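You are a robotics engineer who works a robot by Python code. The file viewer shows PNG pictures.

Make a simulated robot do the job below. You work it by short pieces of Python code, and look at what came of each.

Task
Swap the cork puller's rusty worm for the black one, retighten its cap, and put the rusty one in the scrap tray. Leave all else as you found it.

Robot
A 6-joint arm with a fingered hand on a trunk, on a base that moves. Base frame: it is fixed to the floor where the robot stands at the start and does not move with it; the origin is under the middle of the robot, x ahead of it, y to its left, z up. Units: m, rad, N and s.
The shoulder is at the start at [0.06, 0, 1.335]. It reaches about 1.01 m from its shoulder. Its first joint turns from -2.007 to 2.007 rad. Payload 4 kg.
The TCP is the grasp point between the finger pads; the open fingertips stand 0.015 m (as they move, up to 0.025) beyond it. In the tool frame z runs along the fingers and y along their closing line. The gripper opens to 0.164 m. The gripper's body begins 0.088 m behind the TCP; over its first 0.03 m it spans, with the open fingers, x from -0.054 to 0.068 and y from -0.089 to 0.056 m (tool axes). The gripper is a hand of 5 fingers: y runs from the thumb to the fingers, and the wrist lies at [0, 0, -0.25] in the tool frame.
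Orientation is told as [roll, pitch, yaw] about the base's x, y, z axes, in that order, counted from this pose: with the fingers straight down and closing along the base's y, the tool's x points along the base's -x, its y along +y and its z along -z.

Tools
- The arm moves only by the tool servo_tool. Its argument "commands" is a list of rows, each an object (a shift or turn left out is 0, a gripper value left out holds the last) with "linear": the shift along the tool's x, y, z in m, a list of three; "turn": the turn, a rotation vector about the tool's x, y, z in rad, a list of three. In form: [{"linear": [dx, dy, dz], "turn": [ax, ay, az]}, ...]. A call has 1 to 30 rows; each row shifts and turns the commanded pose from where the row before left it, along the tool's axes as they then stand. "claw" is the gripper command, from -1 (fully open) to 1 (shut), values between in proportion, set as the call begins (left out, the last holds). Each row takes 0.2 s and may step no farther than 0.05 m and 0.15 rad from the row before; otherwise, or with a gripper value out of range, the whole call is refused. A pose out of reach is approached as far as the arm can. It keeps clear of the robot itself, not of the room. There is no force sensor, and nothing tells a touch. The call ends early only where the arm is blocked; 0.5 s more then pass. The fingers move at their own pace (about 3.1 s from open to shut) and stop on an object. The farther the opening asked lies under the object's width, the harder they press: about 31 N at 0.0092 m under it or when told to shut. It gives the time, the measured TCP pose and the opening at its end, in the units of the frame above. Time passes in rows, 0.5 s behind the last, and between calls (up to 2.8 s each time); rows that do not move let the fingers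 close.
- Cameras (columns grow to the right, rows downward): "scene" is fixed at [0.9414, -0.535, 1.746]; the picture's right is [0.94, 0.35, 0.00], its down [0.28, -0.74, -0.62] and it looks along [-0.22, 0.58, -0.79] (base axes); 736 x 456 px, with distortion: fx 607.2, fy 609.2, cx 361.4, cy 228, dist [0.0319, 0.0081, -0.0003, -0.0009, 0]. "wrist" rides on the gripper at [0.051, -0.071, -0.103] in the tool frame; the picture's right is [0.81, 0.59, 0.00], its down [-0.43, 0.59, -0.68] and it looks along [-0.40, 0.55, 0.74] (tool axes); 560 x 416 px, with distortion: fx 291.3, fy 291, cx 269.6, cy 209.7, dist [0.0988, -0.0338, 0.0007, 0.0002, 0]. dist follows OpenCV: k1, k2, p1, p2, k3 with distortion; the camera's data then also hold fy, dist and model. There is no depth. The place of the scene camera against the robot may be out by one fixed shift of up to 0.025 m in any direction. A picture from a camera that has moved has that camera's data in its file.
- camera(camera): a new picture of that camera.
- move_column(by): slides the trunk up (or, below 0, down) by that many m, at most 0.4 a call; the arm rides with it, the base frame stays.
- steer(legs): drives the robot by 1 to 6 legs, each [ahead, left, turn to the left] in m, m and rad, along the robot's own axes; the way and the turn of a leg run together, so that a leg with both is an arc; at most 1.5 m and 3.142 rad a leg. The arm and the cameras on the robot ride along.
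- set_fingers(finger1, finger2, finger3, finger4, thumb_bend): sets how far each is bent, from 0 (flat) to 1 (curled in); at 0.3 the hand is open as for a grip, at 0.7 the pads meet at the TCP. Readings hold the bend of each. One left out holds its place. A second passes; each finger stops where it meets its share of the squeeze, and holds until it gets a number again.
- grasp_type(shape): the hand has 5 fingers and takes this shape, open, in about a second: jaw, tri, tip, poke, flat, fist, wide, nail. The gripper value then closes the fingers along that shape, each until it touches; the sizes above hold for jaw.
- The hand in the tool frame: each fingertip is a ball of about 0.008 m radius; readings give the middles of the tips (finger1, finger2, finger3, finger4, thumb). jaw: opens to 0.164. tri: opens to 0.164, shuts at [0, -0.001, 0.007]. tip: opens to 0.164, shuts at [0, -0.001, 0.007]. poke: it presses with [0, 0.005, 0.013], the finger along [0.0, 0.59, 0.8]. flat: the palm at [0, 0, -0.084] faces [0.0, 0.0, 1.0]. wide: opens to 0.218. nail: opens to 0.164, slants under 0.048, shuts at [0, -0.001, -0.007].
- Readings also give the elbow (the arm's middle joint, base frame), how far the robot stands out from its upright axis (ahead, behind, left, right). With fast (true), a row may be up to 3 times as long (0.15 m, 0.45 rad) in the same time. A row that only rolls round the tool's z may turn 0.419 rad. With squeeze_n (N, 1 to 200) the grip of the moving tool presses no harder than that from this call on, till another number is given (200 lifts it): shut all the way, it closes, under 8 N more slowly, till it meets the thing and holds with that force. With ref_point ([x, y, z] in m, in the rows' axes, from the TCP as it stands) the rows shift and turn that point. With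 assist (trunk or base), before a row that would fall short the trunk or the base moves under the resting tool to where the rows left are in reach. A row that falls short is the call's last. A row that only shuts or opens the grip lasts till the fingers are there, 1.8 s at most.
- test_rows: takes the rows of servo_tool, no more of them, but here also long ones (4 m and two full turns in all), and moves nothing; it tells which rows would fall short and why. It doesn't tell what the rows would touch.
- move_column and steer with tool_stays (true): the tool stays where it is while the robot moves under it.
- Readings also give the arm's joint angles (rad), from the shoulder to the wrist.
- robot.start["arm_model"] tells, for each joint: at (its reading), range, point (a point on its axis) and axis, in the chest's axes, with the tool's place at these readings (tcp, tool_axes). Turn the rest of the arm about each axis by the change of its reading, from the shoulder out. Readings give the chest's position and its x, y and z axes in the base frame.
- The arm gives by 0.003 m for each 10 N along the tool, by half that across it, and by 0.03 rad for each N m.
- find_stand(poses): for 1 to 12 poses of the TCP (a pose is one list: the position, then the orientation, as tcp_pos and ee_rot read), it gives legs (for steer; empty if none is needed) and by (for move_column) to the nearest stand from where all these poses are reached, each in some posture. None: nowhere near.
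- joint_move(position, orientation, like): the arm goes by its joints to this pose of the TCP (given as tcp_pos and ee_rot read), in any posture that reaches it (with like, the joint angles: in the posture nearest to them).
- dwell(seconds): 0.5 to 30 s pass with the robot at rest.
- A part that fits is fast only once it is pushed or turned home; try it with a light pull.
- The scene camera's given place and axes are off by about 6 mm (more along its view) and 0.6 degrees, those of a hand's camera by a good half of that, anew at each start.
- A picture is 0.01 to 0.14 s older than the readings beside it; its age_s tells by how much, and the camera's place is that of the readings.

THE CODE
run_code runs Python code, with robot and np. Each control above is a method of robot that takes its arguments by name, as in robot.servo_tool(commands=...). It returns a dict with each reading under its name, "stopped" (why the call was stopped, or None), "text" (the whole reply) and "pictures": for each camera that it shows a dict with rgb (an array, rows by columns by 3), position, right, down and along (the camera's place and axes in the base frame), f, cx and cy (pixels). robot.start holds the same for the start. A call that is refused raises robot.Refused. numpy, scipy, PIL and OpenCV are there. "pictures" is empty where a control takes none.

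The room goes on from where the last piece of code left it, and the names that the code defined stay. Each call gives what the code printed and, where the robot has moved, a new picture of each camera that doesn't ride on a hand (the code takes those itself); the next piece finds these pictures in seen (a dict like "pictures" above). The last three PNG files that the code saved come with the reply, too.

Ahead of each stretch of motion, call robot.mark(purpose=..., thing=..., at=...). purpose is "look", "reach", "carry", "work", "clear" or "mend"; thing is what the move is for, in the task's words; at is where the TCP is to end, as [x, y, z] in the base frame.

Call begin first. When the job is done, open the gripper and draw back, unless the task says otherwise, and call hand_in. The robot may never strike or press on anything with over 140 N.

Request:
begin()

```text
The code runs in /workdir/runs/start0.
time: 0.0
tcp_pos: [0.3327, -0.3566, 1.0497]
ee_rot: [0.0, -0.001, 0.0]
gripper_width: 0.1639
shape: jaw
bend: [0.3, 0.3, 0.3, 0.3, 0.3]
fingertips: [[0.0848, -0.0283, 0.0069], [0.053, 0.0728, 0.0077], [-0.0531, 0.0731, 0.0067], [-0.0859, -0.0267, 0.007], [0.0005, -0.0901, 0.0076]]
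joint angles: [0.92, 0.506, 0.0, 2.089, 0.0, 0.546, -2.491]
elbow: [0.1826, -0.1657, 1.6264]
trunk travel left (down, up): [-0.863, 0.127]
robot x, y, heading: [-0.0017, 0.0029, -0.003]
stands out: [0.429, 0.332, 0.308, 0.456]
chest position: [0.0015, -0.0004, 1.3336]
chest axes: [[1.0, 0.0, -0.0007], [0.0, 1.0, 0.0006], [0.0007, -0.0006, 1.0]]
at 0 s; pictures: scene
```

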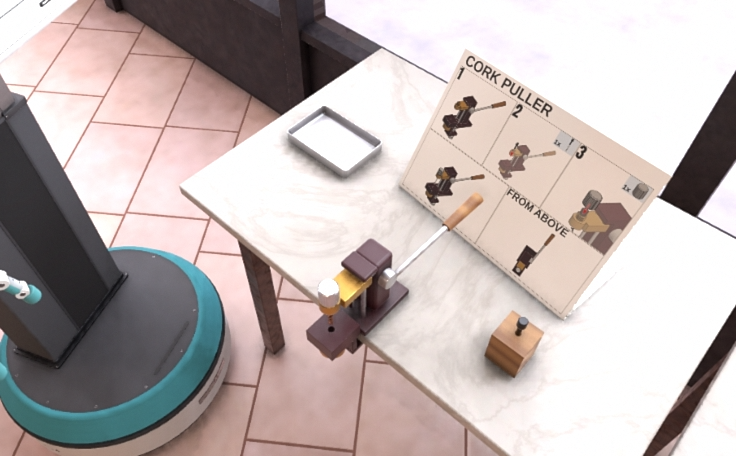

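```python
from PIL import Image
import cv2, json
print({k:v for k,v in robot.start.items() if k not in ('pictures',)})
p=robot.start['pictures']['scene']
print({k:v for k,v in p.items() if k!='rgb'})
def up(rgb,box,s,name):
    im=Image.fromarray(rgb).crop(box); im=im.resize((im.width*s,im.height*s),Image.BICUBIC); im.save(name)
up(p['rgb'],(390,40,680,330),4,'card.png')
up(p['rgb'],(290,180,560,390),5,'puller.png')
w=robot.camera(camera='wrist')
pw=w['pictures']['wrist']
print({k:v for k,v in pw.items() if k!='rgb'})
Image.fromarray(pw['rgb']).resize((1120,832)).save('w.png')
```

```text
{'stopped': None, 'text': 'time: 0.0\ntcp_pos: [0.3327, -0.3566, 1.0497]\nee_rot: [0.0, -0.001, 0.0]\ngripper_width: 0.1639\nshape: jaw\nbend: [0.3, 0.3, 0.3, 0.3, 0.3]\nfingertips: [[0.0848, -0.0283, 0.0069], [0.053, 0.0728, 0.0077], [-0.0531, 0.0731, 0.0067], [-0.0859, -0.0267, 0.007], [0.0005, -0.0901, 0.0076]]\njoint angles: [0.92, 0.506, 0.0, 2.089, 0.0, 0.546, -2.491]\nelbow: [0.1826, -0.1657, 1.6264]\ntrunk travel left (down, up): [-0.863, 0.127]\nrobot x, y, heading: [-0.0017, 0.0029, -0.003]\nstands out: [0.429, 0.332, 0.308, 0.456]\nchest position: [0.0015, -0.0004, 1.3336]\nchest axes: [[1.0, 0.0, -0.0007], [0.0, 1.0, 0.0006], [0.0007, -0.0006, 1.0]]', 'time': 0.0, 'tcp_pos': [0.3327, -0.3566, 1.0497], 'ee_rot': [0.0, -0.001, 0.0], 'gripper_width': 0.1639, 'shape': 'jaw', 'bend': [0.3, 0.3, 0.3, 0.3, 0.3], 'fingertips': [[0.0848, -0.0283, 0.0069], [0.053, 0.0728, 0.0077], [-0.0531, 0.0731, 0.0067], [-0.0859, -0.0267, 0.007], [0.0005, -0.0901, 0.0076]], 'joint angles': [0.92, 0.506, 0.0, 2.089, 0.0, 0.546, -2.491], 'elbow': [0.1826, -0.1657, 1.6264], 'trunk travel left (down, up)': [-0.863, 0.127], 'robot x, y, heading': [-0.0017, 0.0029, -0.003], 'stands out': [0.429, 0.332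, 0.308, 0.456], 'chest position': [0.0015, -0.0004, 1.3336], 'chest axes': [[1.0, 0.0, -0.0007], [0.0, 1.0, 0.0006], [0.0007, -0.0006, 1.0]], 'arm_model': {'at': [0.91944, 0.50615, 0.0, 2.08898, -0.00017, 0.54646, -2.49006], 'range': [[-1.95477, 1.95477], [-0.31416, 2.70526], [0.0, 0.0], [0.03491, 2.56563], [-2.86234, 2.86234], [-1.41372, 1.41372], [-3.00197, 3.00197]], 'point': [[0.0591, 0.0007, -0.0996], [0.059, 0.0007, 0.0004], [0.09, -0.04, 0.093], [0.1831, -0.1622, 0.2902], [0.2442, -0.2422, 0.2], [0.3309, -0.3559, -0.0347], [0.331, -0.3559, -0.1047]], 'axis': [[0.0007, -0.0006, -1.0], [0.7952, 0.6063, 0.0003], [0.0, 0.0, 0.0], [0.7952, 0.6063, 0.0003], [0.3157, -0.4137, -0.8539], [0.7951, 0.6064, 0.0002], [0.0006, -0.0005, -1.0]], 'slides': [False, False, False, False, False, False, False], 'tcp': [0.3311, -0.356, -0.2847], 'tool_axes': [[-1.0, 0.0, -0.0006], [0.0, 1.0, -0.0005], [0.0006, -0.0005, -1.0]]}}
{'position': array([ 0.9414, -0.535 ,  1.746 ]), 'right': array([0.9362, 0.3514, 0.    ]), 'down': array([ 0.2767, -0.7372, -0.6164]), 'along': array([-0.2166,  0.5771, -0.7875]), 'f': 607.2, 'cx': 361.4, 'cy': 228.0, 'fy': 609.2, 'dist': array([ 0.0319,  0.0081, -0.0003, -0.0009,  0.    ]), 'model': 'radial', 'age_s': 0.033}
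{'position': array([ 0.2796, -0.4288,  1.1526]), 'right': array([-0.8094,  0.5872,  0.0012]), 'down': array([0.4328, 0.5951, 0.6771]), 'along': array([ 0.3969,  0.5486, -0.7359]), 'f': 291.3, 'cx': 269.6, 'cy': 209.7, 'fy': 291.0, 'dist': array([ 0.0988, -0.0338,  0.0007,  0.0002,  0.    ]), 'model': 'radial', 'age_s': 0.042}
at 0 s; pictures: card.png, puller.png, w.png
```

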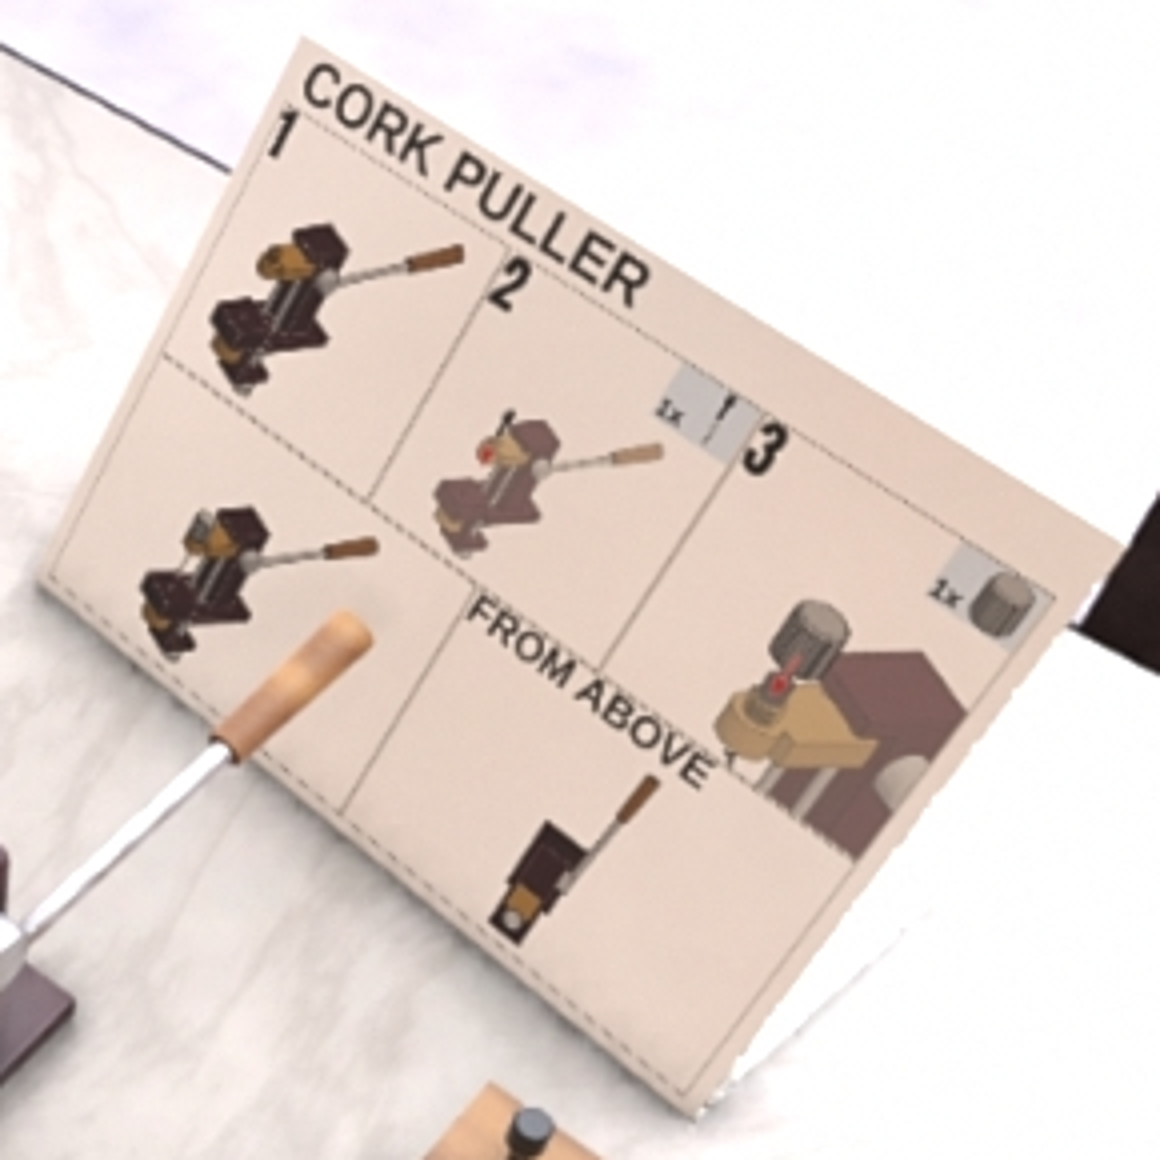

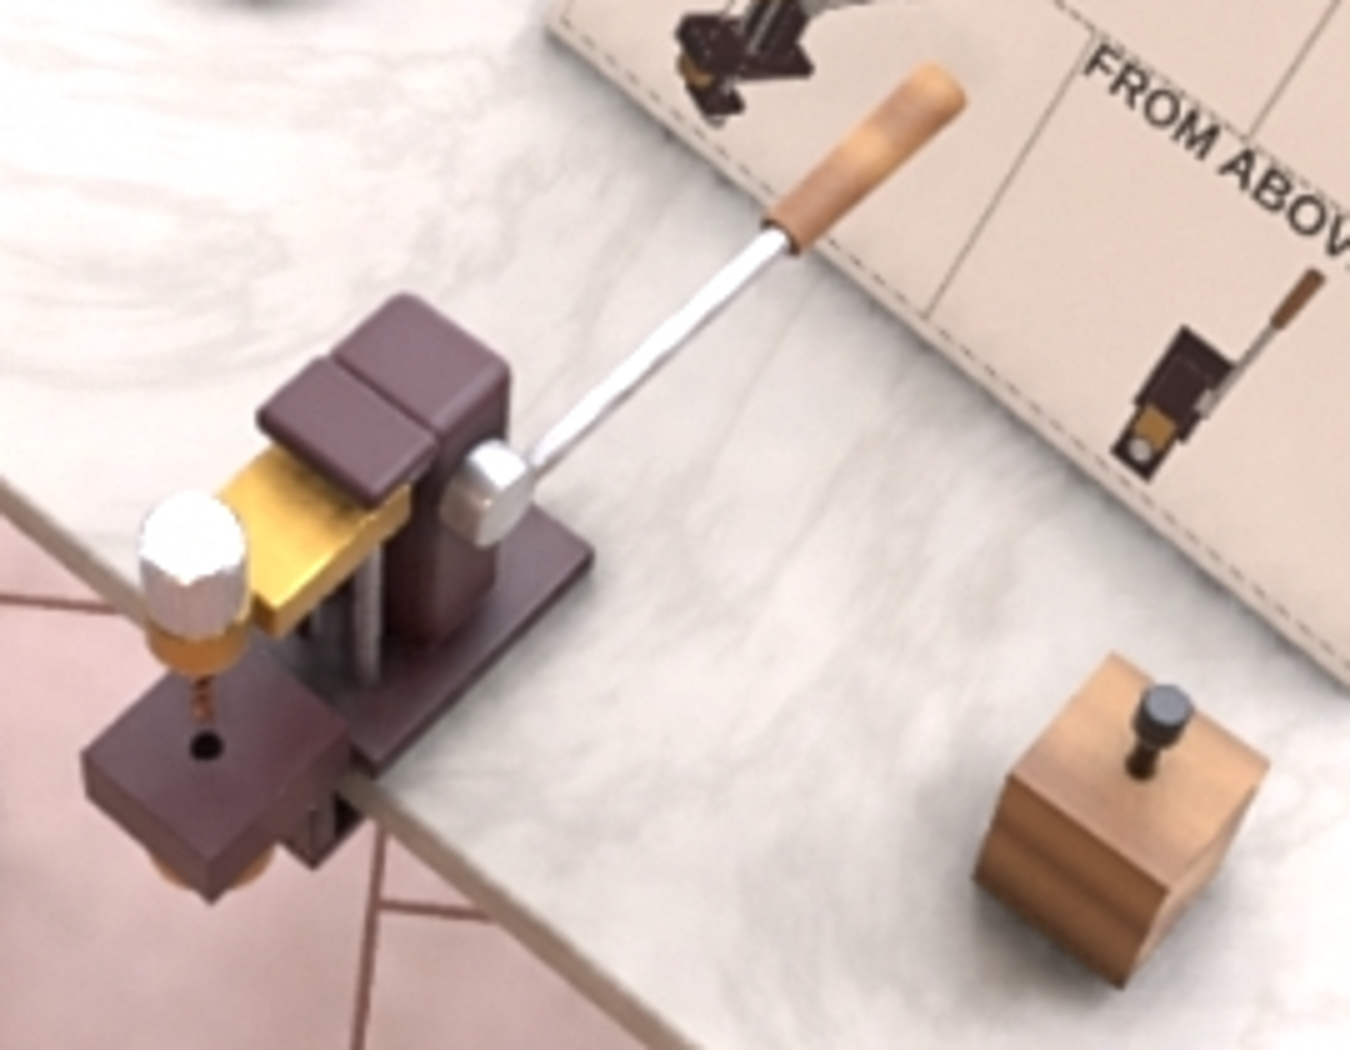

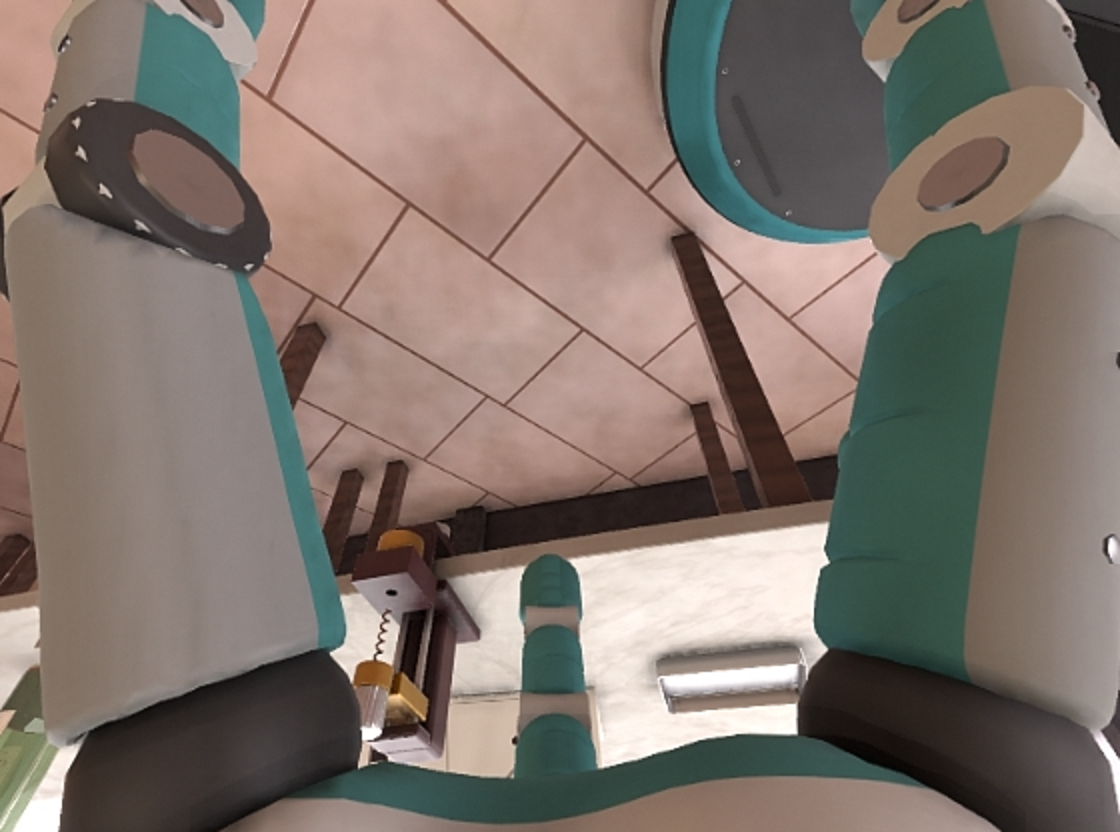

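```python
from scipy.spatial.transform import Rotation as Rot
S0=p; W0=pw
def K(c): return np.array([[c['f'],0,c['cx']],[0,c['fy'],c['cy']],[0,0,1.]])
def ray(c,u,v):
    xy=cv2.undistortPoints(np.array([[[u,v]]],float),K(c),np.array(c['dist']))[0,0]
    d=xy[0]*np.array(c['right'])+xy[1]*np.array(c['down'])+np.array(c['along'])
    return np.array(c['position']),d/np.linalg.norm(d)
def proj(c,P):
    P=np.atleast_2d(np.array(P,float))
    R=np.array([c['right'],c['down'],c['along']])
    Q=(P-np.array(c['position']))@R.T
    uv,_=cv2.projectPoints(Q,np.zeros(3),np.zeros(3),K(c),np.array(c['dist']))
    return uv[:,0,:].squeeze()
def atz(c,u,v,z):
    o,d=ray(c,u,v); return o+d*(z-o[2])/d[2]
def tri(*obs):
    A=np.zeros((3,3));b=np.zeros(3);rs=[]
    for c,u,v in obs:
        o,d=ray(c,u,v);M=np.eye(3)-np.outer(d,d);A+=M;b+=M@o;rs.append((o,M))
    X=np.linalg.solve(A,b)
    return X,[float(np.linalg.norm(M@(X-o))) for o,M in rs]
from PIL import ImageDraw
def zoom(c,box,s,name,step=10,pts=None,gamma=1.0):
    rgb=c['rgb']
    if gamma!=1: rgb=(255*(rgb/255.)**gamma).astype(np.uint8)
    im=Image.fromarray(rgb).crop(box); im=im.resize((im.width*s,im.height*s),Image.BICUBIC)
    d=ImageDraw.Draw(im)
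    for u in range((box[0]//step+1)*step,box[2],step):
        x=(u-box[0]+.5)*s; d.line([(x,0),(x,8)],fill=(0,0,255)); d.text((x+2,8),str(u),fill=(0,0,255))
    for v in range((box[1]//step+1)*step,box[3],step):
        y=(v-box[1]+.5)*s; d.line([(0,y),(8,y)],fill=(0,0,255)); d.text((10,y-5),str(v),fill=(0,0,255))
    if pts is not None:
        for (u,v) in np.atleast_2d(pts):
            x=(u-box[0]+.5)*s;y=(v-box[1]+.5)*s
            d.ellipse([x-2,y-2,x+2,y+2],fill=(0,255,0))
    im.save(name)
np.set_printoptions(precision=4,suppress=True)
zoom(W0,(160,250,260,390),8,'a.png',gamma=0.7)
zoom(S0,(295,230,415,370),8,'b.png')
zoom(W0,(310,300,420,380),8,'c.png')
```

```text
at 0 s; pictures: a.png, b.png, c.png
```

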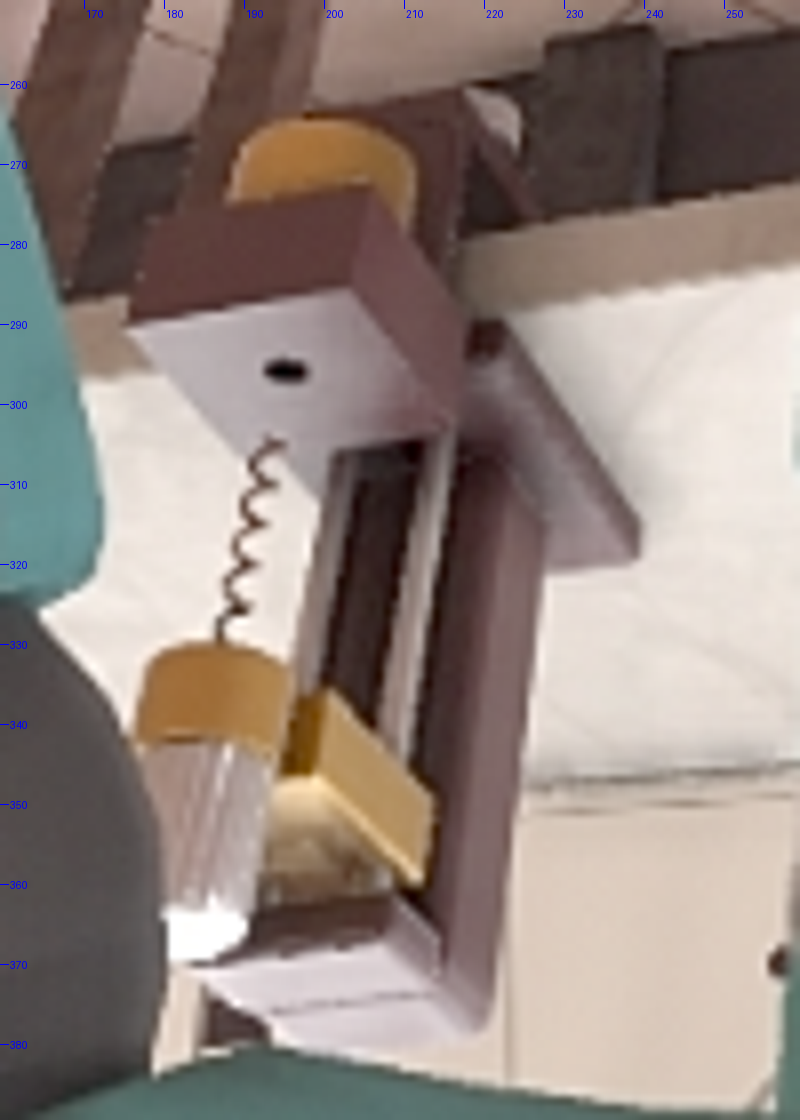

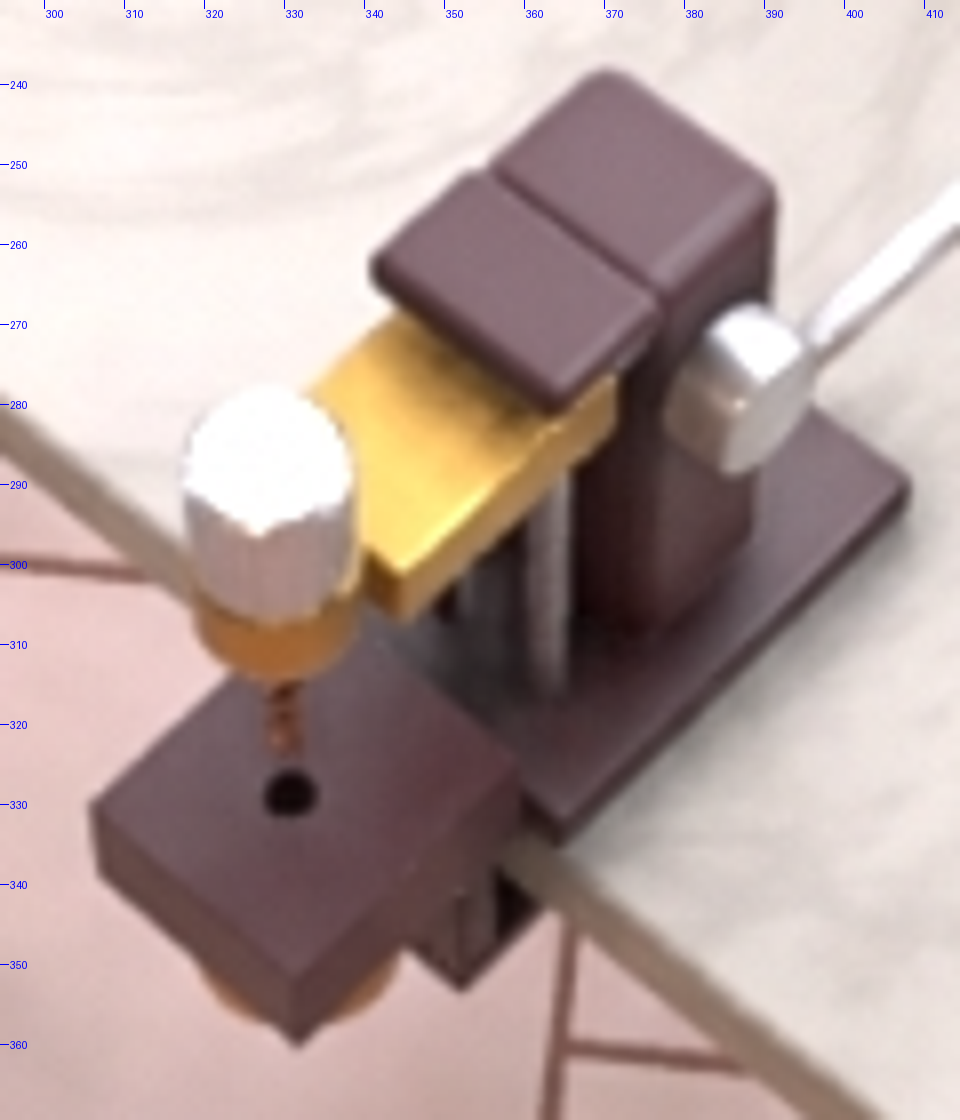

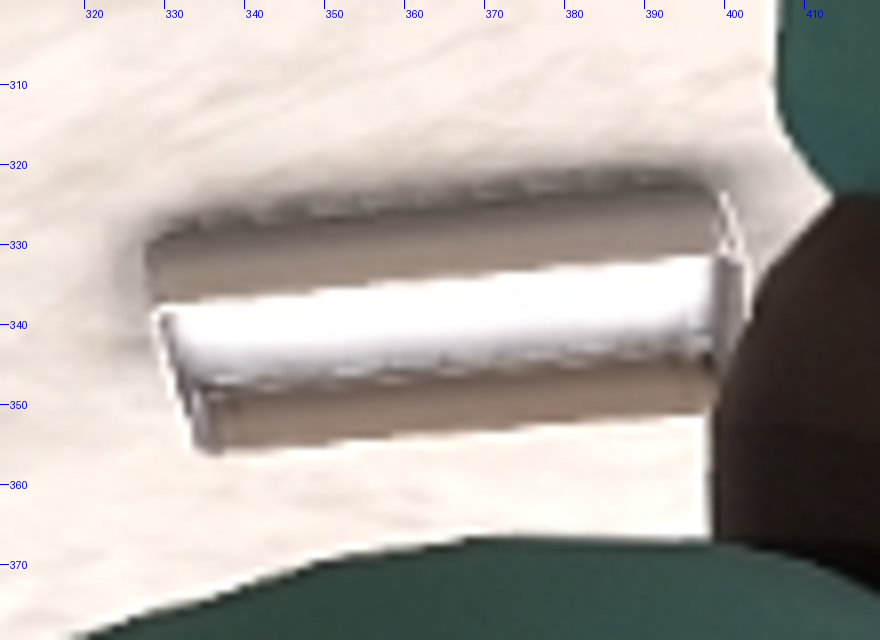

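```python
pairs={'hole':((330.6,328.8),(195.2,295.8)),
'captop':((328,286.7),(184.5,366)),
'cornerL':((305.8,330.3),(203.3,285.5)),
'cornerR':((331,351),(175.5,290)),
'tray_near_right':((344,172),(329,338)),
'tray_far_right':((380,145),(334.5,356)),
}
for k,(a,b) in pairs.items(): print(k,*tri((S0,*a),(W0,*b)))
zoom(S0,(275,95,395,190),8,'a.png')
zoom(S0,(475,300,555,385),12,'b.png')
zoom(S0,(0,250,70,390),8,'c.png',pts=proj(S0,[[.3327-f[0],-.3566+f[1],1.0497-f[2]] for f in robot.start['fingertips']]))
print(proj(S0,[[.3327-f[0],-.3566+f[1],1.0497-f[2]] for f in robot.start['fingertips']]))
```

```text
hole [ 0.7163 -0.0839  0.8289] [6.543319921715599e-05, 6.543319921704497e-05]
captop [ 0.7147 -0.0779  0.9556] [0.002575472190421199, 0.002575472190421387]
cornerL [ 0.6778 -0.1007  0.8285] [0.00038329814252225947, 0.0003832981425223165]
cornerR [ 0.7325 -0.1215  0.8283] [5.530327064102921e-05, 5.530327064106881e-05]
tray_near_right [0.5998 0.2719 0.8163] [0.0005074549213678435, 0.0005074549213676471]
tray_far_right [0.6417 0.3777 0.8145] [0.0013347947938221326, 0.001334794793821921]
[[-107.6751  331.0993]
 [ -27.4314  276.1247]
 [  37.69    298.7597]
 [   5.1568  372.9126]
 [ -93.5895  397.2417]]
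at 0 s; pictures: a.png, b.png, c.png
```

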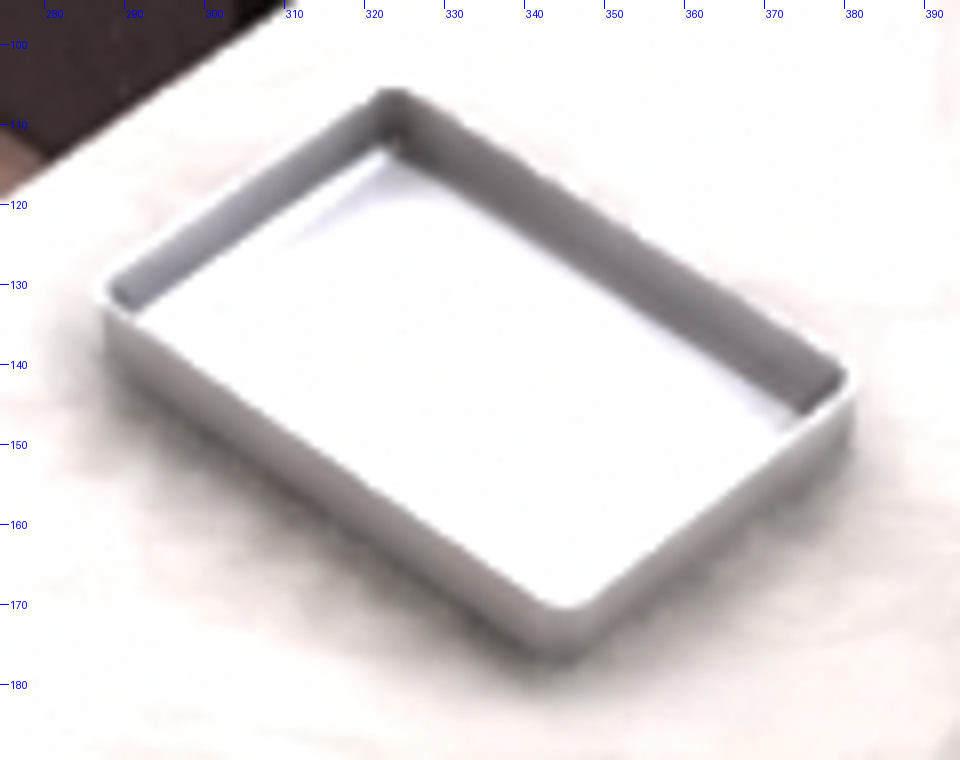

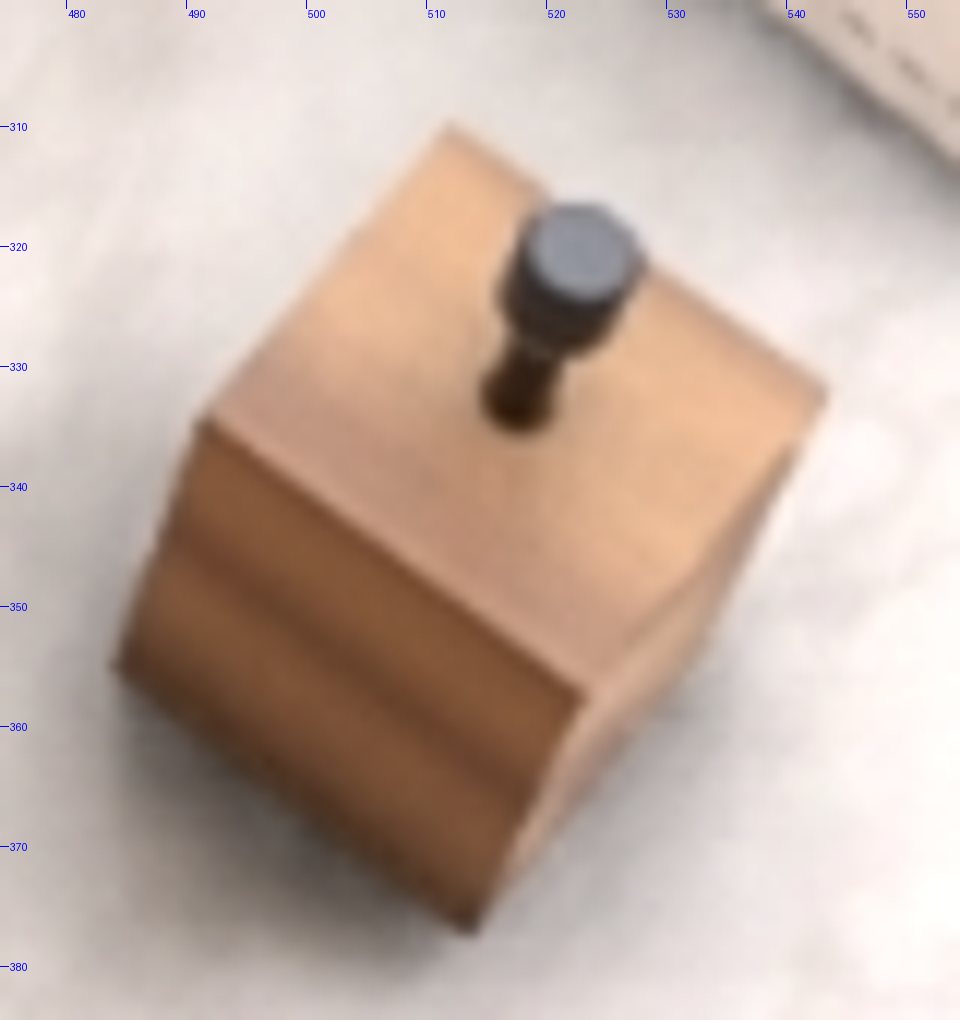

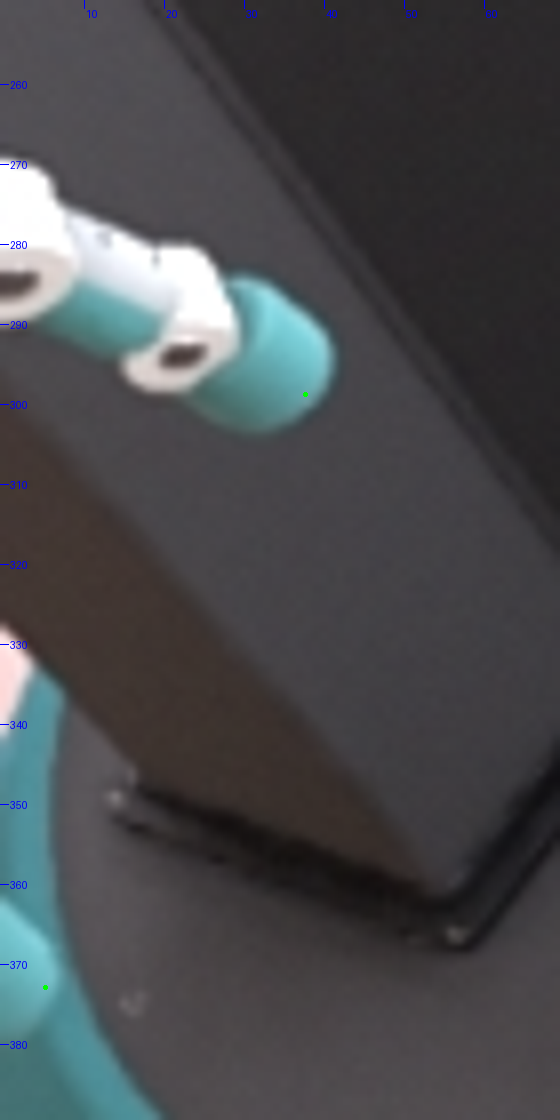

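```python
for zt in (0.79,0.80):
    print('zt',zt)
    for n,uv in {'tableNL':(181,186),'table edge':(500,453),'tableFL':(381,47),'cardL':(400,186),'cardR':(564,318),'blk bl':(484,355),'blk br':(513.5,377.5),'tray c':(334,144),'base corner':(364.5,335),'base back':(408,292.5)}.items():
        print(n,atz(S0,*uv,zt))
# block height
zt=0.795
for b,t in (((484,355),(491.5,334.5)),((513.5,377.5),(523.5,357.5))):
    B=atz(S0,*b,zt)
    zs=np.arange(0.8,0.9,0.001); e=[np.linalg.norm(proj(S0,[B[0],B[1],z])-t) for z in zs]; print(zs[np.argmin(e)],min(e))
print([atz(S0,*uv,0.858) for uv in ((491.5,334.5),(523.5,357.5),(543.5,332),(512,309.5),(517.6,332.7))])
B=atz(S0,517.6,332.7,0.858)
zs=np.arange(0.8,0.95,0.001); e=[np.linalg.norm(proj(S0,[B[0],B[1],z])-(523,320.3)) for z in zs]; print(zs[np.argmin(e)],min(e))
print('legs',atz(S0,275,352,0), atz(W0,341,119,0),atz(W0,156,164,0))
print('table edge wrist', atz(W0,258,283,zt),atz(W0,410,260,zt),atz(W0,20,304,zt))
print('cap dia',np.linalg.norm(atz(S0,317.5,287,0.955)-atz(S0,338.6,287,0.955)))
print('head dia',np.linalg.norm(atz(S0,518,320.3,0.89)-atz(S0,528,320.3,0.89)))
for yaw in (0,1.5,-1.5):
  print(robot.find_stand(poses=[[0.715,-0.08,0.94,0,0,yaw],[0.715,-0.08,1.1,0,0,yaw],[0.96,-0.02,0.88,0,0,yaw],[0.96,-0.02,1.05,0,0,yaw],[0.55,0.35,0.83,0,0,yaw]])['text'])
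```

```text
zt 0.79
tableNL [0.2837 0.1369 0.79  ]
table edge [ 1.0335 -0.1709  0.79  ]
tableFL [0.5173 0.74   0.79  ]
cardL [0.7153 0.2994 0.79  ]
cardR [1.0889 0.1022 0.79  ]
blk bl [ 0.9723 -0.0187  0.79  ]
blk br [ 1.0279 -0.0413  0.79  ]
tray c [0.5374 0.3669 0.79  ]
base corner [ 0.7672 -0.0552  0.79  ]
base back [0.8119 0.0547 0.79  ]
zt 0.8
tableNL [0.2906 0.1299 0.8   ]
table edge [ 1.0326 -0.1747  0.8   ]
tableFL [0.5217 0.7267 0.8   ]
cardL [0.7177 0.2907 0.8   ]
cardR [1.0873 0.0956 0.8   ]
blk bl [ 0.972  -0.0241  0.8   ]
blk br [ 1.027  -0.0465  0.8   ]
tray c [0.5416 0.3575 0.8   ]
base corner [ 0.769  -0.0602  0.8   ]
base back [0.8133 0.0486 0.8   ]
0.8680000000000001 0.3684738077181366
0.8700000000000001 0.7478360152303947
[array([ 0.9731, -0.0155,  0.858 ]), array([ 1.0297, -0.0375,  0.858 ]), array([1.0513, 0.019 , 0.858 ]), array([0.9946, 0.0425, 0.858 ]), array([1.0121, 0.0028, 0.858 ])]
0.8990000000000001 0.22623875361791038
legs [ 0.3804  0.1871 -0.    ] [0.3629 0.191  0.    ] [ 1.1576 -0.1123  0.    ]
table edge wrist [ 0.6187 -0.0032  0.795 ] [0.3307 0.1042 0.795 ] [ 1.0814 -0.2571  0.795 ]
cap dia 0.03241825126856084
head dia 0.01591469049267745
legs: [[0.3, -0.15, 0.0]]
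by: -0.1
legs: [[0.3, -0.15, 0.0]]
by: -0.1
legs: [[0.3, -0.15, 0.0]]
by: -0.1
at 0 s; pictures: scene
```

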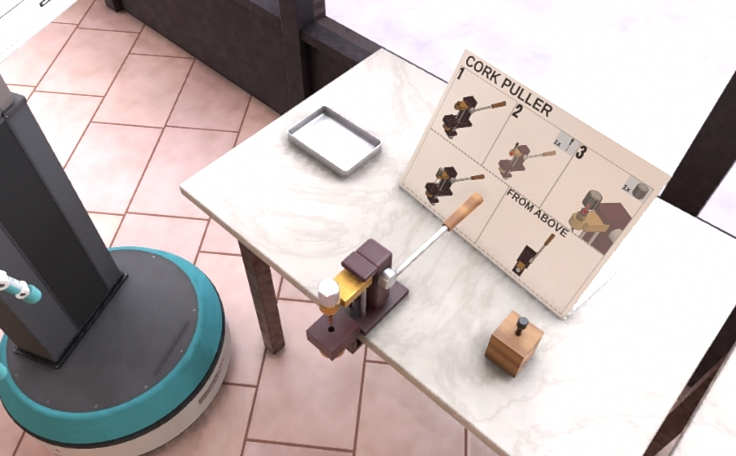

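```python
pairs={'plate FL top':((341,262),(208.5,364.5)),
'col top BL':((370,238.5),(220.5,378)),
'seam L':((355,250.5),(214.5,373.5)),
'gold FR bottom':((344.5,307),(185,339)),
'gold bottom centre':((329,305.5),(186.7,333.3)),
'worm tip':((330,323.5),(193.5,304)),
}
for k,(a,b) in pairs.items(): print(k,*tri((S0,*a),(W0,*b)))
print([atz(S0,*uv,0.975) for uv in ((341,262),(364,277.5),(391,253),(370,238.5))])
# floor coverage
im=Image.fromarray(W0['rgb']).resize((1120,832)); d=ImageDraw.Draw(im)
for x in np.arange(0.0,1.3,0.2):
    for y in np.arange(-0.8,0.3,0.2):
        u,v=proj(W0,[x,y,0])
        if 0<u<560 and 0<v<416: d.ellipse([2*u-3,2*v-3,2*u+3,2*v+3],fill=(0,0,255)); d.text((2*u+4,2*v),f'{x:.1f},{y:.1f}',fill=(0,0,255))
im.save('a.png')
print(ray(W0,10,380))
print(robot.find_stand(poses=[[0.715,-0.08,0.94,0,0,0],[1.012,0.0,0.88,0,0,0],[1.012,0,1.08,0,0,0],[0.54,0.36,0.83,0,0,0]])['text'])
```

```text
plate FL top [ 0.7136 -0.0215  0.9398] [0.0005930399346638426, 0.000593039934663805]
col top BL [0.7407 0.0405 0.9398] [0.0002694021509534828, 0.0002694021509533247]
seam L [0.7264 0.0075 0.943 ] [0.00112064697008245, 0.0011206469700824509]
gold FR bottom [ 0.7385 -0.0719  0.9018] [0.003708715898892007, 0.0037087158988919856]
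gold bottom centre [ 0.7167 -0.0838  0.9045] [0.00031402259725540833, 0.00031402259725549594]
worm tip [ 0.716  -0.0839  0.847 ] [7.769628112272098e-05, 7.769628112260898e-05]
[array([ 0.7232, -0.0433,  0.975 ]), array([ 0.7664, -0.0575,  0.975 ]), array([ 0.79 , -0.   ,  0.975]), array([0.7496, 0.015 , 0.975 ])]
(array([ 0.2796, -0.4288,  1.1526]), array([ 0.9272,  0.2713, -0.2583]))
legs: [[0.375, -0.15, 0.0]]
by: 0.0
at 0 s; pictures: scene, a.png
```

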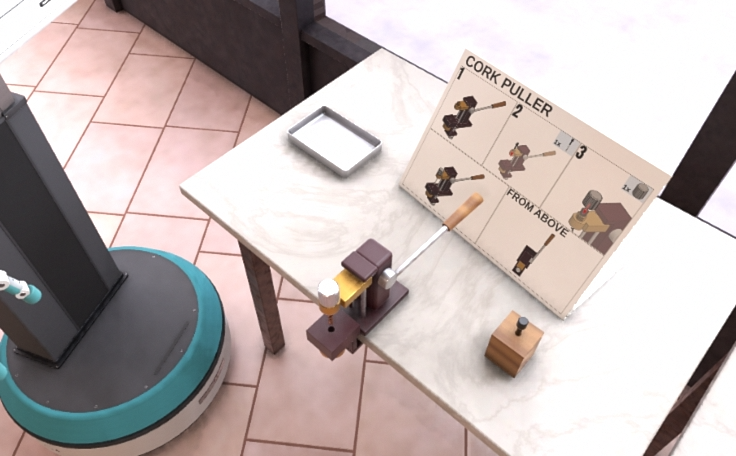

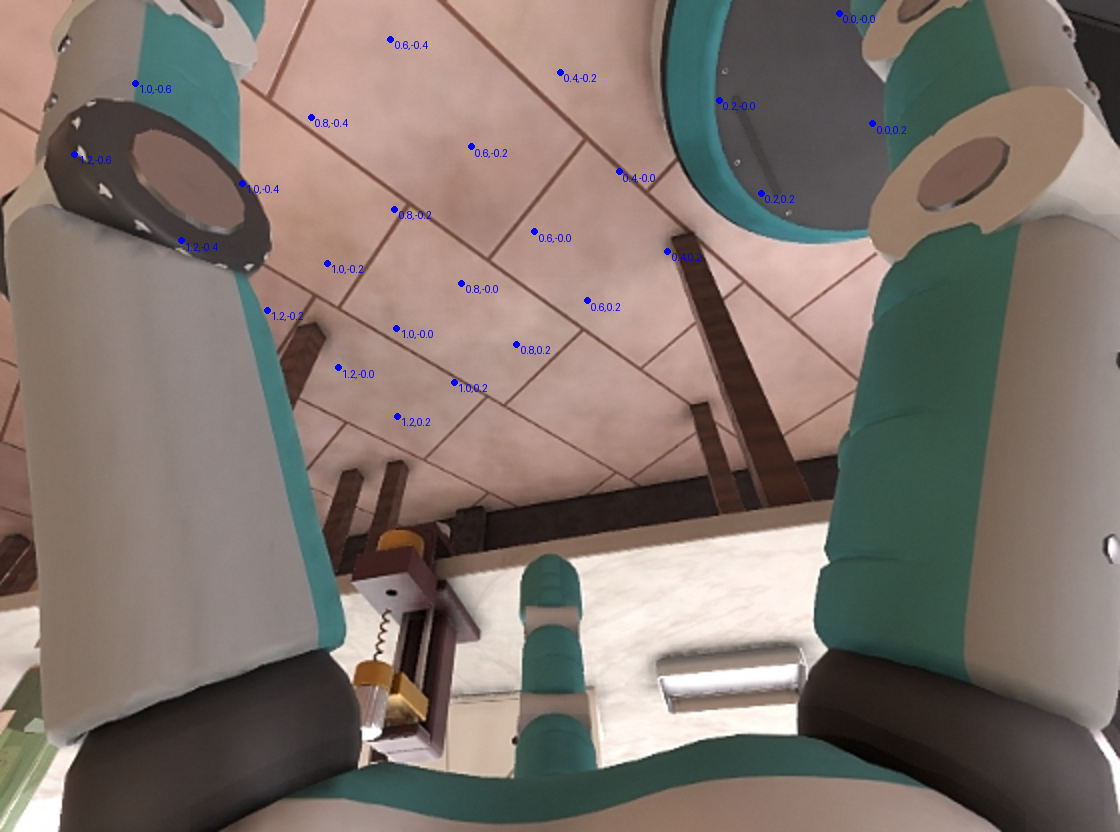

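```python
R0=np.diag([-1.,1,-1])
def Rof(rpy): return Rot.from_euler('xyz',rpy).as_matrix()@R0
last=None
def show(r,full=False):
    global last
    last=r
    print('t',r['time'],'tcp',r['tcp_pos'],'rot',r['ee_rot'],'w',r['gripper_width'],'q',r['joint angles'],'stopped',r['stopped'])
    if full: print(r['text'])
robot.mark(purpose='reach',thing="cork puller's cap",at=[0.713,-0.637,1.05])
r=robot.steer(legs=[[0.38,-0.28,0.0]]); show(r,True)
W1=robot.camera(camera='wrist')['pictures']['wrist']
Image.fromarray(W1['rgb']).resize((1120,832)).save('w.png')
```

```text
t 3.0 tcp [0.7186, -0.6336, 1.0504] rot [-0.001, -0.001, 0.004] w 0.1639 q [0.92, 0.504, 0.0, 2.089, 0.0, 0.548, -2.491] stopped None
time: 3.0
tcp_pos: [0.7186, -0.6336, 1.0504]
ee_rot: [-0.001, -0.001, 0.004]
gripper_width: 0.1639
shape: jaw
bend: [0.3, 0.3, 0.3, 0.3, 0.3]
fingertips: [[0.0848, -0.0283, 0.0069], [0.053, 0.0728, 0.0077], [-0.0531, 0.0731, 0.0067], [-0.0859, -0.0267, 0.007], [0.0005, -0.0901, 0.0076]]
joint angles: [0.92, 0.504, 0.0, 2.089, 0.0, 0.548, -2.491]
elbow: [0.5718, -0.4433, 1.6245]
trunk travel left (down, up): [-0.863, 0.127]
robot x, y, heading: [0.3841, -0.2743, 0.004]
stands out: [0.428, 0.328, 0.308, 0.456]
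chest position: [0.3873, -0.2784, 1.3355]
chest axes: [[1.0, 0.0031, -0.0002], [-0.0031, 1.0, 0.0001], [0.0002, -0.0001, 1.0]]
at 3 s; pictures: scene, w.png
```

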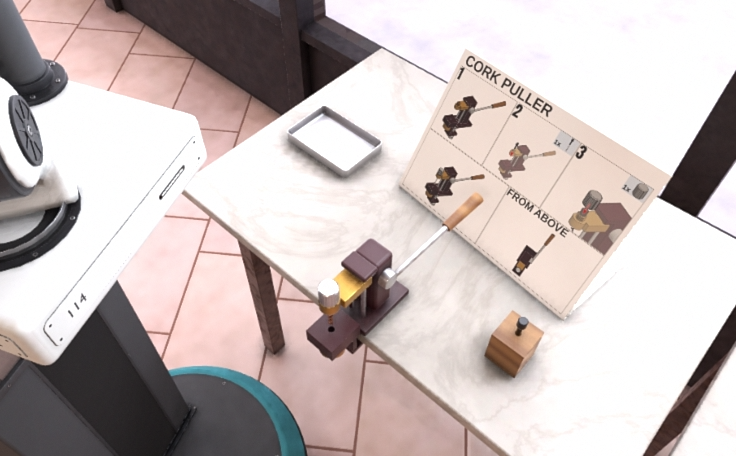

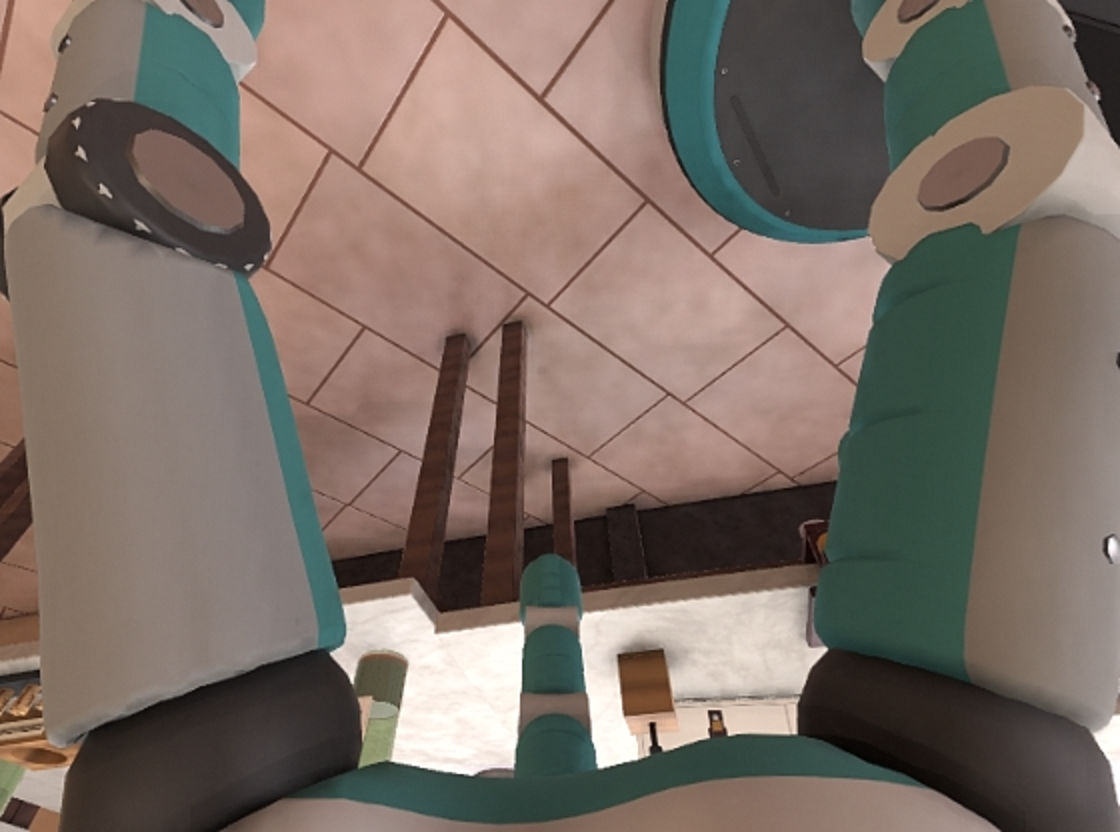

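```python
from scipy.interpolate import PchipInterpolator
def Ryaw(y): return Rot.from_euler('z',y).as_matrix()@R0
cmdP=np.array(last['tcp_pos']); cmdR=Rof(last['ee_rot']); cmdY=last['ee_rot'][2]
def rows_from(poses,P=None,R=None):
    P=cmdP.copy() if P is None else np.array(P); R=cmdR.copy() if R is None else R
    rows=[]
    for Pn,Rn in poses:
        rows.append({'linear':[float(x) for x in R.T@(Pn-P)],'turn':[float(x) for x in Rot.from_matrix(R.T@Rn).as_rotvec()]})
        P,R=Pn,Rn
    return rows
def plan(way,v=0.04,w=0.14,ease=True,nmin=1):
    """way: list of (x,y,z,yaw); smooth path through them from the commanded pose"""
    Q=np.array([[*cmdP,cmdY]]+[list(q) for q in way],float)
    seg=np.maximum(np.linalg.norm(np.diff(Q[:,:3],axis=0),axis=1)/v,np.abs(np.diff(Q[:,3]))/w)
    s=np.r_[0,np.cumsum(np.maximum(seg,1e-6))]
    f=PchipInterpolator(s,Q)
    D=f(np.linspace(0,s[-1],2000))
    c=np.r_[0,np.cumsum(np.maximum(np.linalg.norm(np.diff(D[:,:3],axis=0),axis=1)/v,np.abs(np.diff(D[:,3]))/w)+1e-9)]
    n=max(nmin,int(np.ceil(c[-1]+(1 if ease and c[-1]>2 else 0))))
    wt=np.ones(n)
    if ease and n>3: wt[0]=wt[-1]=0.5
    t=np.cumsum(wt)/wt.sum()*c[-1]
    return np.array([np.interp(t,c,D[:,i]) for i in range(4)]).T
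def run(pts,hold=0,test=False,**kw):
    global cmdP,cmdR,cmdY
    pts=list(pts)+[pts[-1]]*hold
    r=None
    for i in range(0,len(pts),30):
        ch=pts[i:i+30]
        rows=rows_from([(np.array(q[:3]),Ryaw(q[3])) for q in ch])
        if test: print(len(pts),robot.test_rows(commands=rows)['text']); return
        r=robot.servo_tool(commands=rows,**kw)
        cmdP=np.array(ch[-1][:3]);cmdY=ch[-1][3];cmdR=Ryaw(cmdY)
        show(r)
        if r['stopped']: print(r['text']); break
    return r
def claw(wd): return float(np.clip(1-wd/0.082,-1,1))
def wpic(name='w.png'):
    c=robot.camera(camera='wrist'); W=c['pictures']['wrist']
    W=dict(W); W['tcp']=np.array(last['tcp_pos']); W['rot']=np.array(last['ee_rot']); W['tips']=np.array(last['fingertips'])
    if name: Image.fromarray(W['rgb']).resize((1120,832),Image.BICUBIC).save(name)
    return W
pts=plan([(0.775,-0.36,1.06,-1.15),(0.716,-0.084,1.05,-2.3)],v=0.045)
run(pts,test=True)
```

```text
18 every row is in reach
fingertips at the last pose, as now bent (base frame): [[0.753, -0.002, 1.044], [0.807, -0.094, 1.044], [0.736, -0.173, 1.044], [0.639, -0.129, 1.044], [0.65, -0.024, 1.044]]
at 3 s; pictures: scene
```

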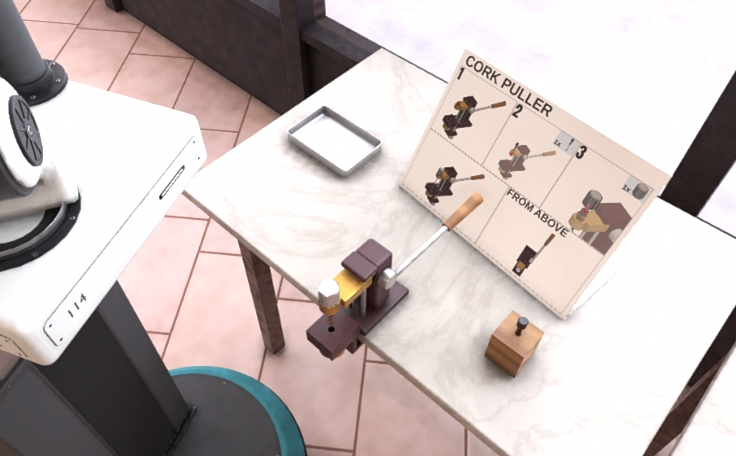

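```python
robot.mark(purpose='reach',thing="cork puller's cap",at=[0.716,-0.084,1.05])
r=run(pts,claw=claw(0.075)); print(r['text'])
W2=wpic()
```

```text
t 7.6 tcp [0.7185, -0.0848, 1.0504] rot [-0.005, -0.001, -2.302] w 0.0754 q [-0.609, 0.304, 0.0, 2.447, 0.016, 0.391, 1.33] stopped None
time: 7.6
tcp_pos: [0.7185, -0.0848, 1.0504]
ee_rot: [-0.005, -0.001, -2.302]
gripper_width: 0.0754
shape: jaw
bend: [0.52, 0.52, 0.52, 0.52, 0.52]
fingertips: [[0.0437, -0.0145, 0.007], [0.0261, 0.036, 0.006], [-0.0256, 0.037, 0.006], [-0.0427, -0.014, 0.0058], [0.0005, -0.046, 0.0077]]
joint angles: [-0.609, 0.304, 0.0, 2.447, 0.016, 0.391, 1.33]
elbow: [0.5624, -0.1992, 1.6594]
joints allow a turn about the tool's z of: [1.571, -4.363]
trunk travel left (down, up): [-0.863, 0.127]
robot x, y, heading: [0.3841, -0.2744, 0.004]
stands out: [0.414, 0.328, 0.308, 0.308]
chest position: [0.388, -0.2759, 1.3361]
chest axes: [[1.0, 0.0031, -0.0007], [-0.0031, 1.0, -0.0016], [0.0007, 0.0016, 1.0]]
at 8 s; pictures: scene, w.png
```

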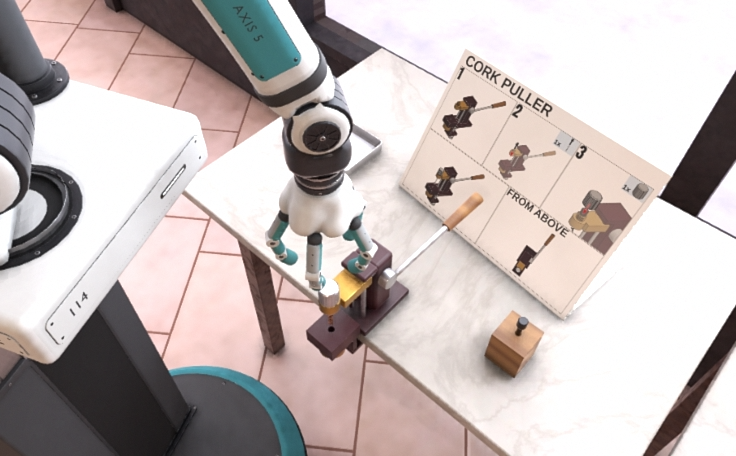

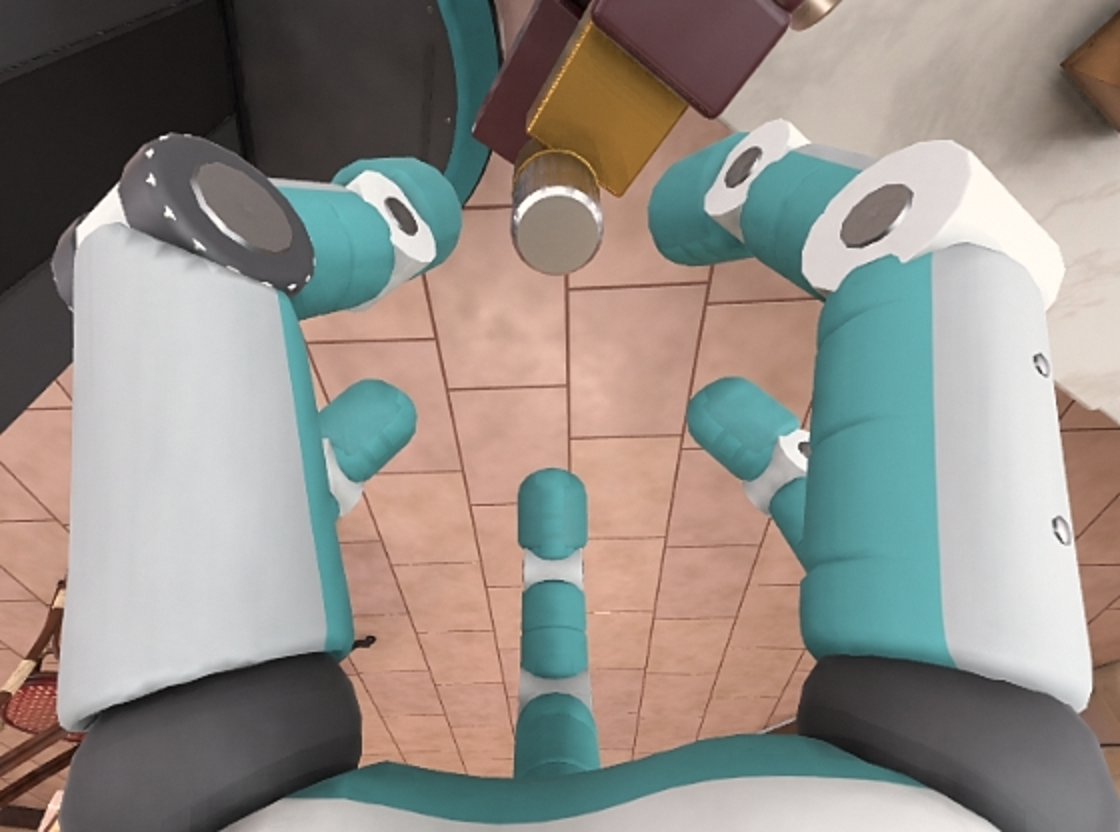

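```python
zoom(W2,(230,40,340,150),8,'a.png')
S2=seen['scene']
def tipsw(r): 
    R=Rof(r['ee_rot']); return np.array(r['tcp_pos'])+np.array(r['fingertips'])@R.T
zoom(S2,(255,190,395,320),7,'b.png',pts=proj(S2,tipsw(last)))
zoom(W2,(130,50,420,300),4,'c.png',pts=proj(W2,tipsw(last)),step=20)
print(tri((S0,328,286.7),(W2,278.5,117)), tri((W0,184.5,366),(W2,278.5,117)))
```

```text
(array([ 0.7212, -0.0848,  0.9644]), [0.0027712487397077725, 0.002771248739707794]) (array([ 0.7191, -0.0801,  0.9594]), [0.00718523676837472, 0.007185236768374642])
at 8 s; pictures: a.png, b.png, c.png
```

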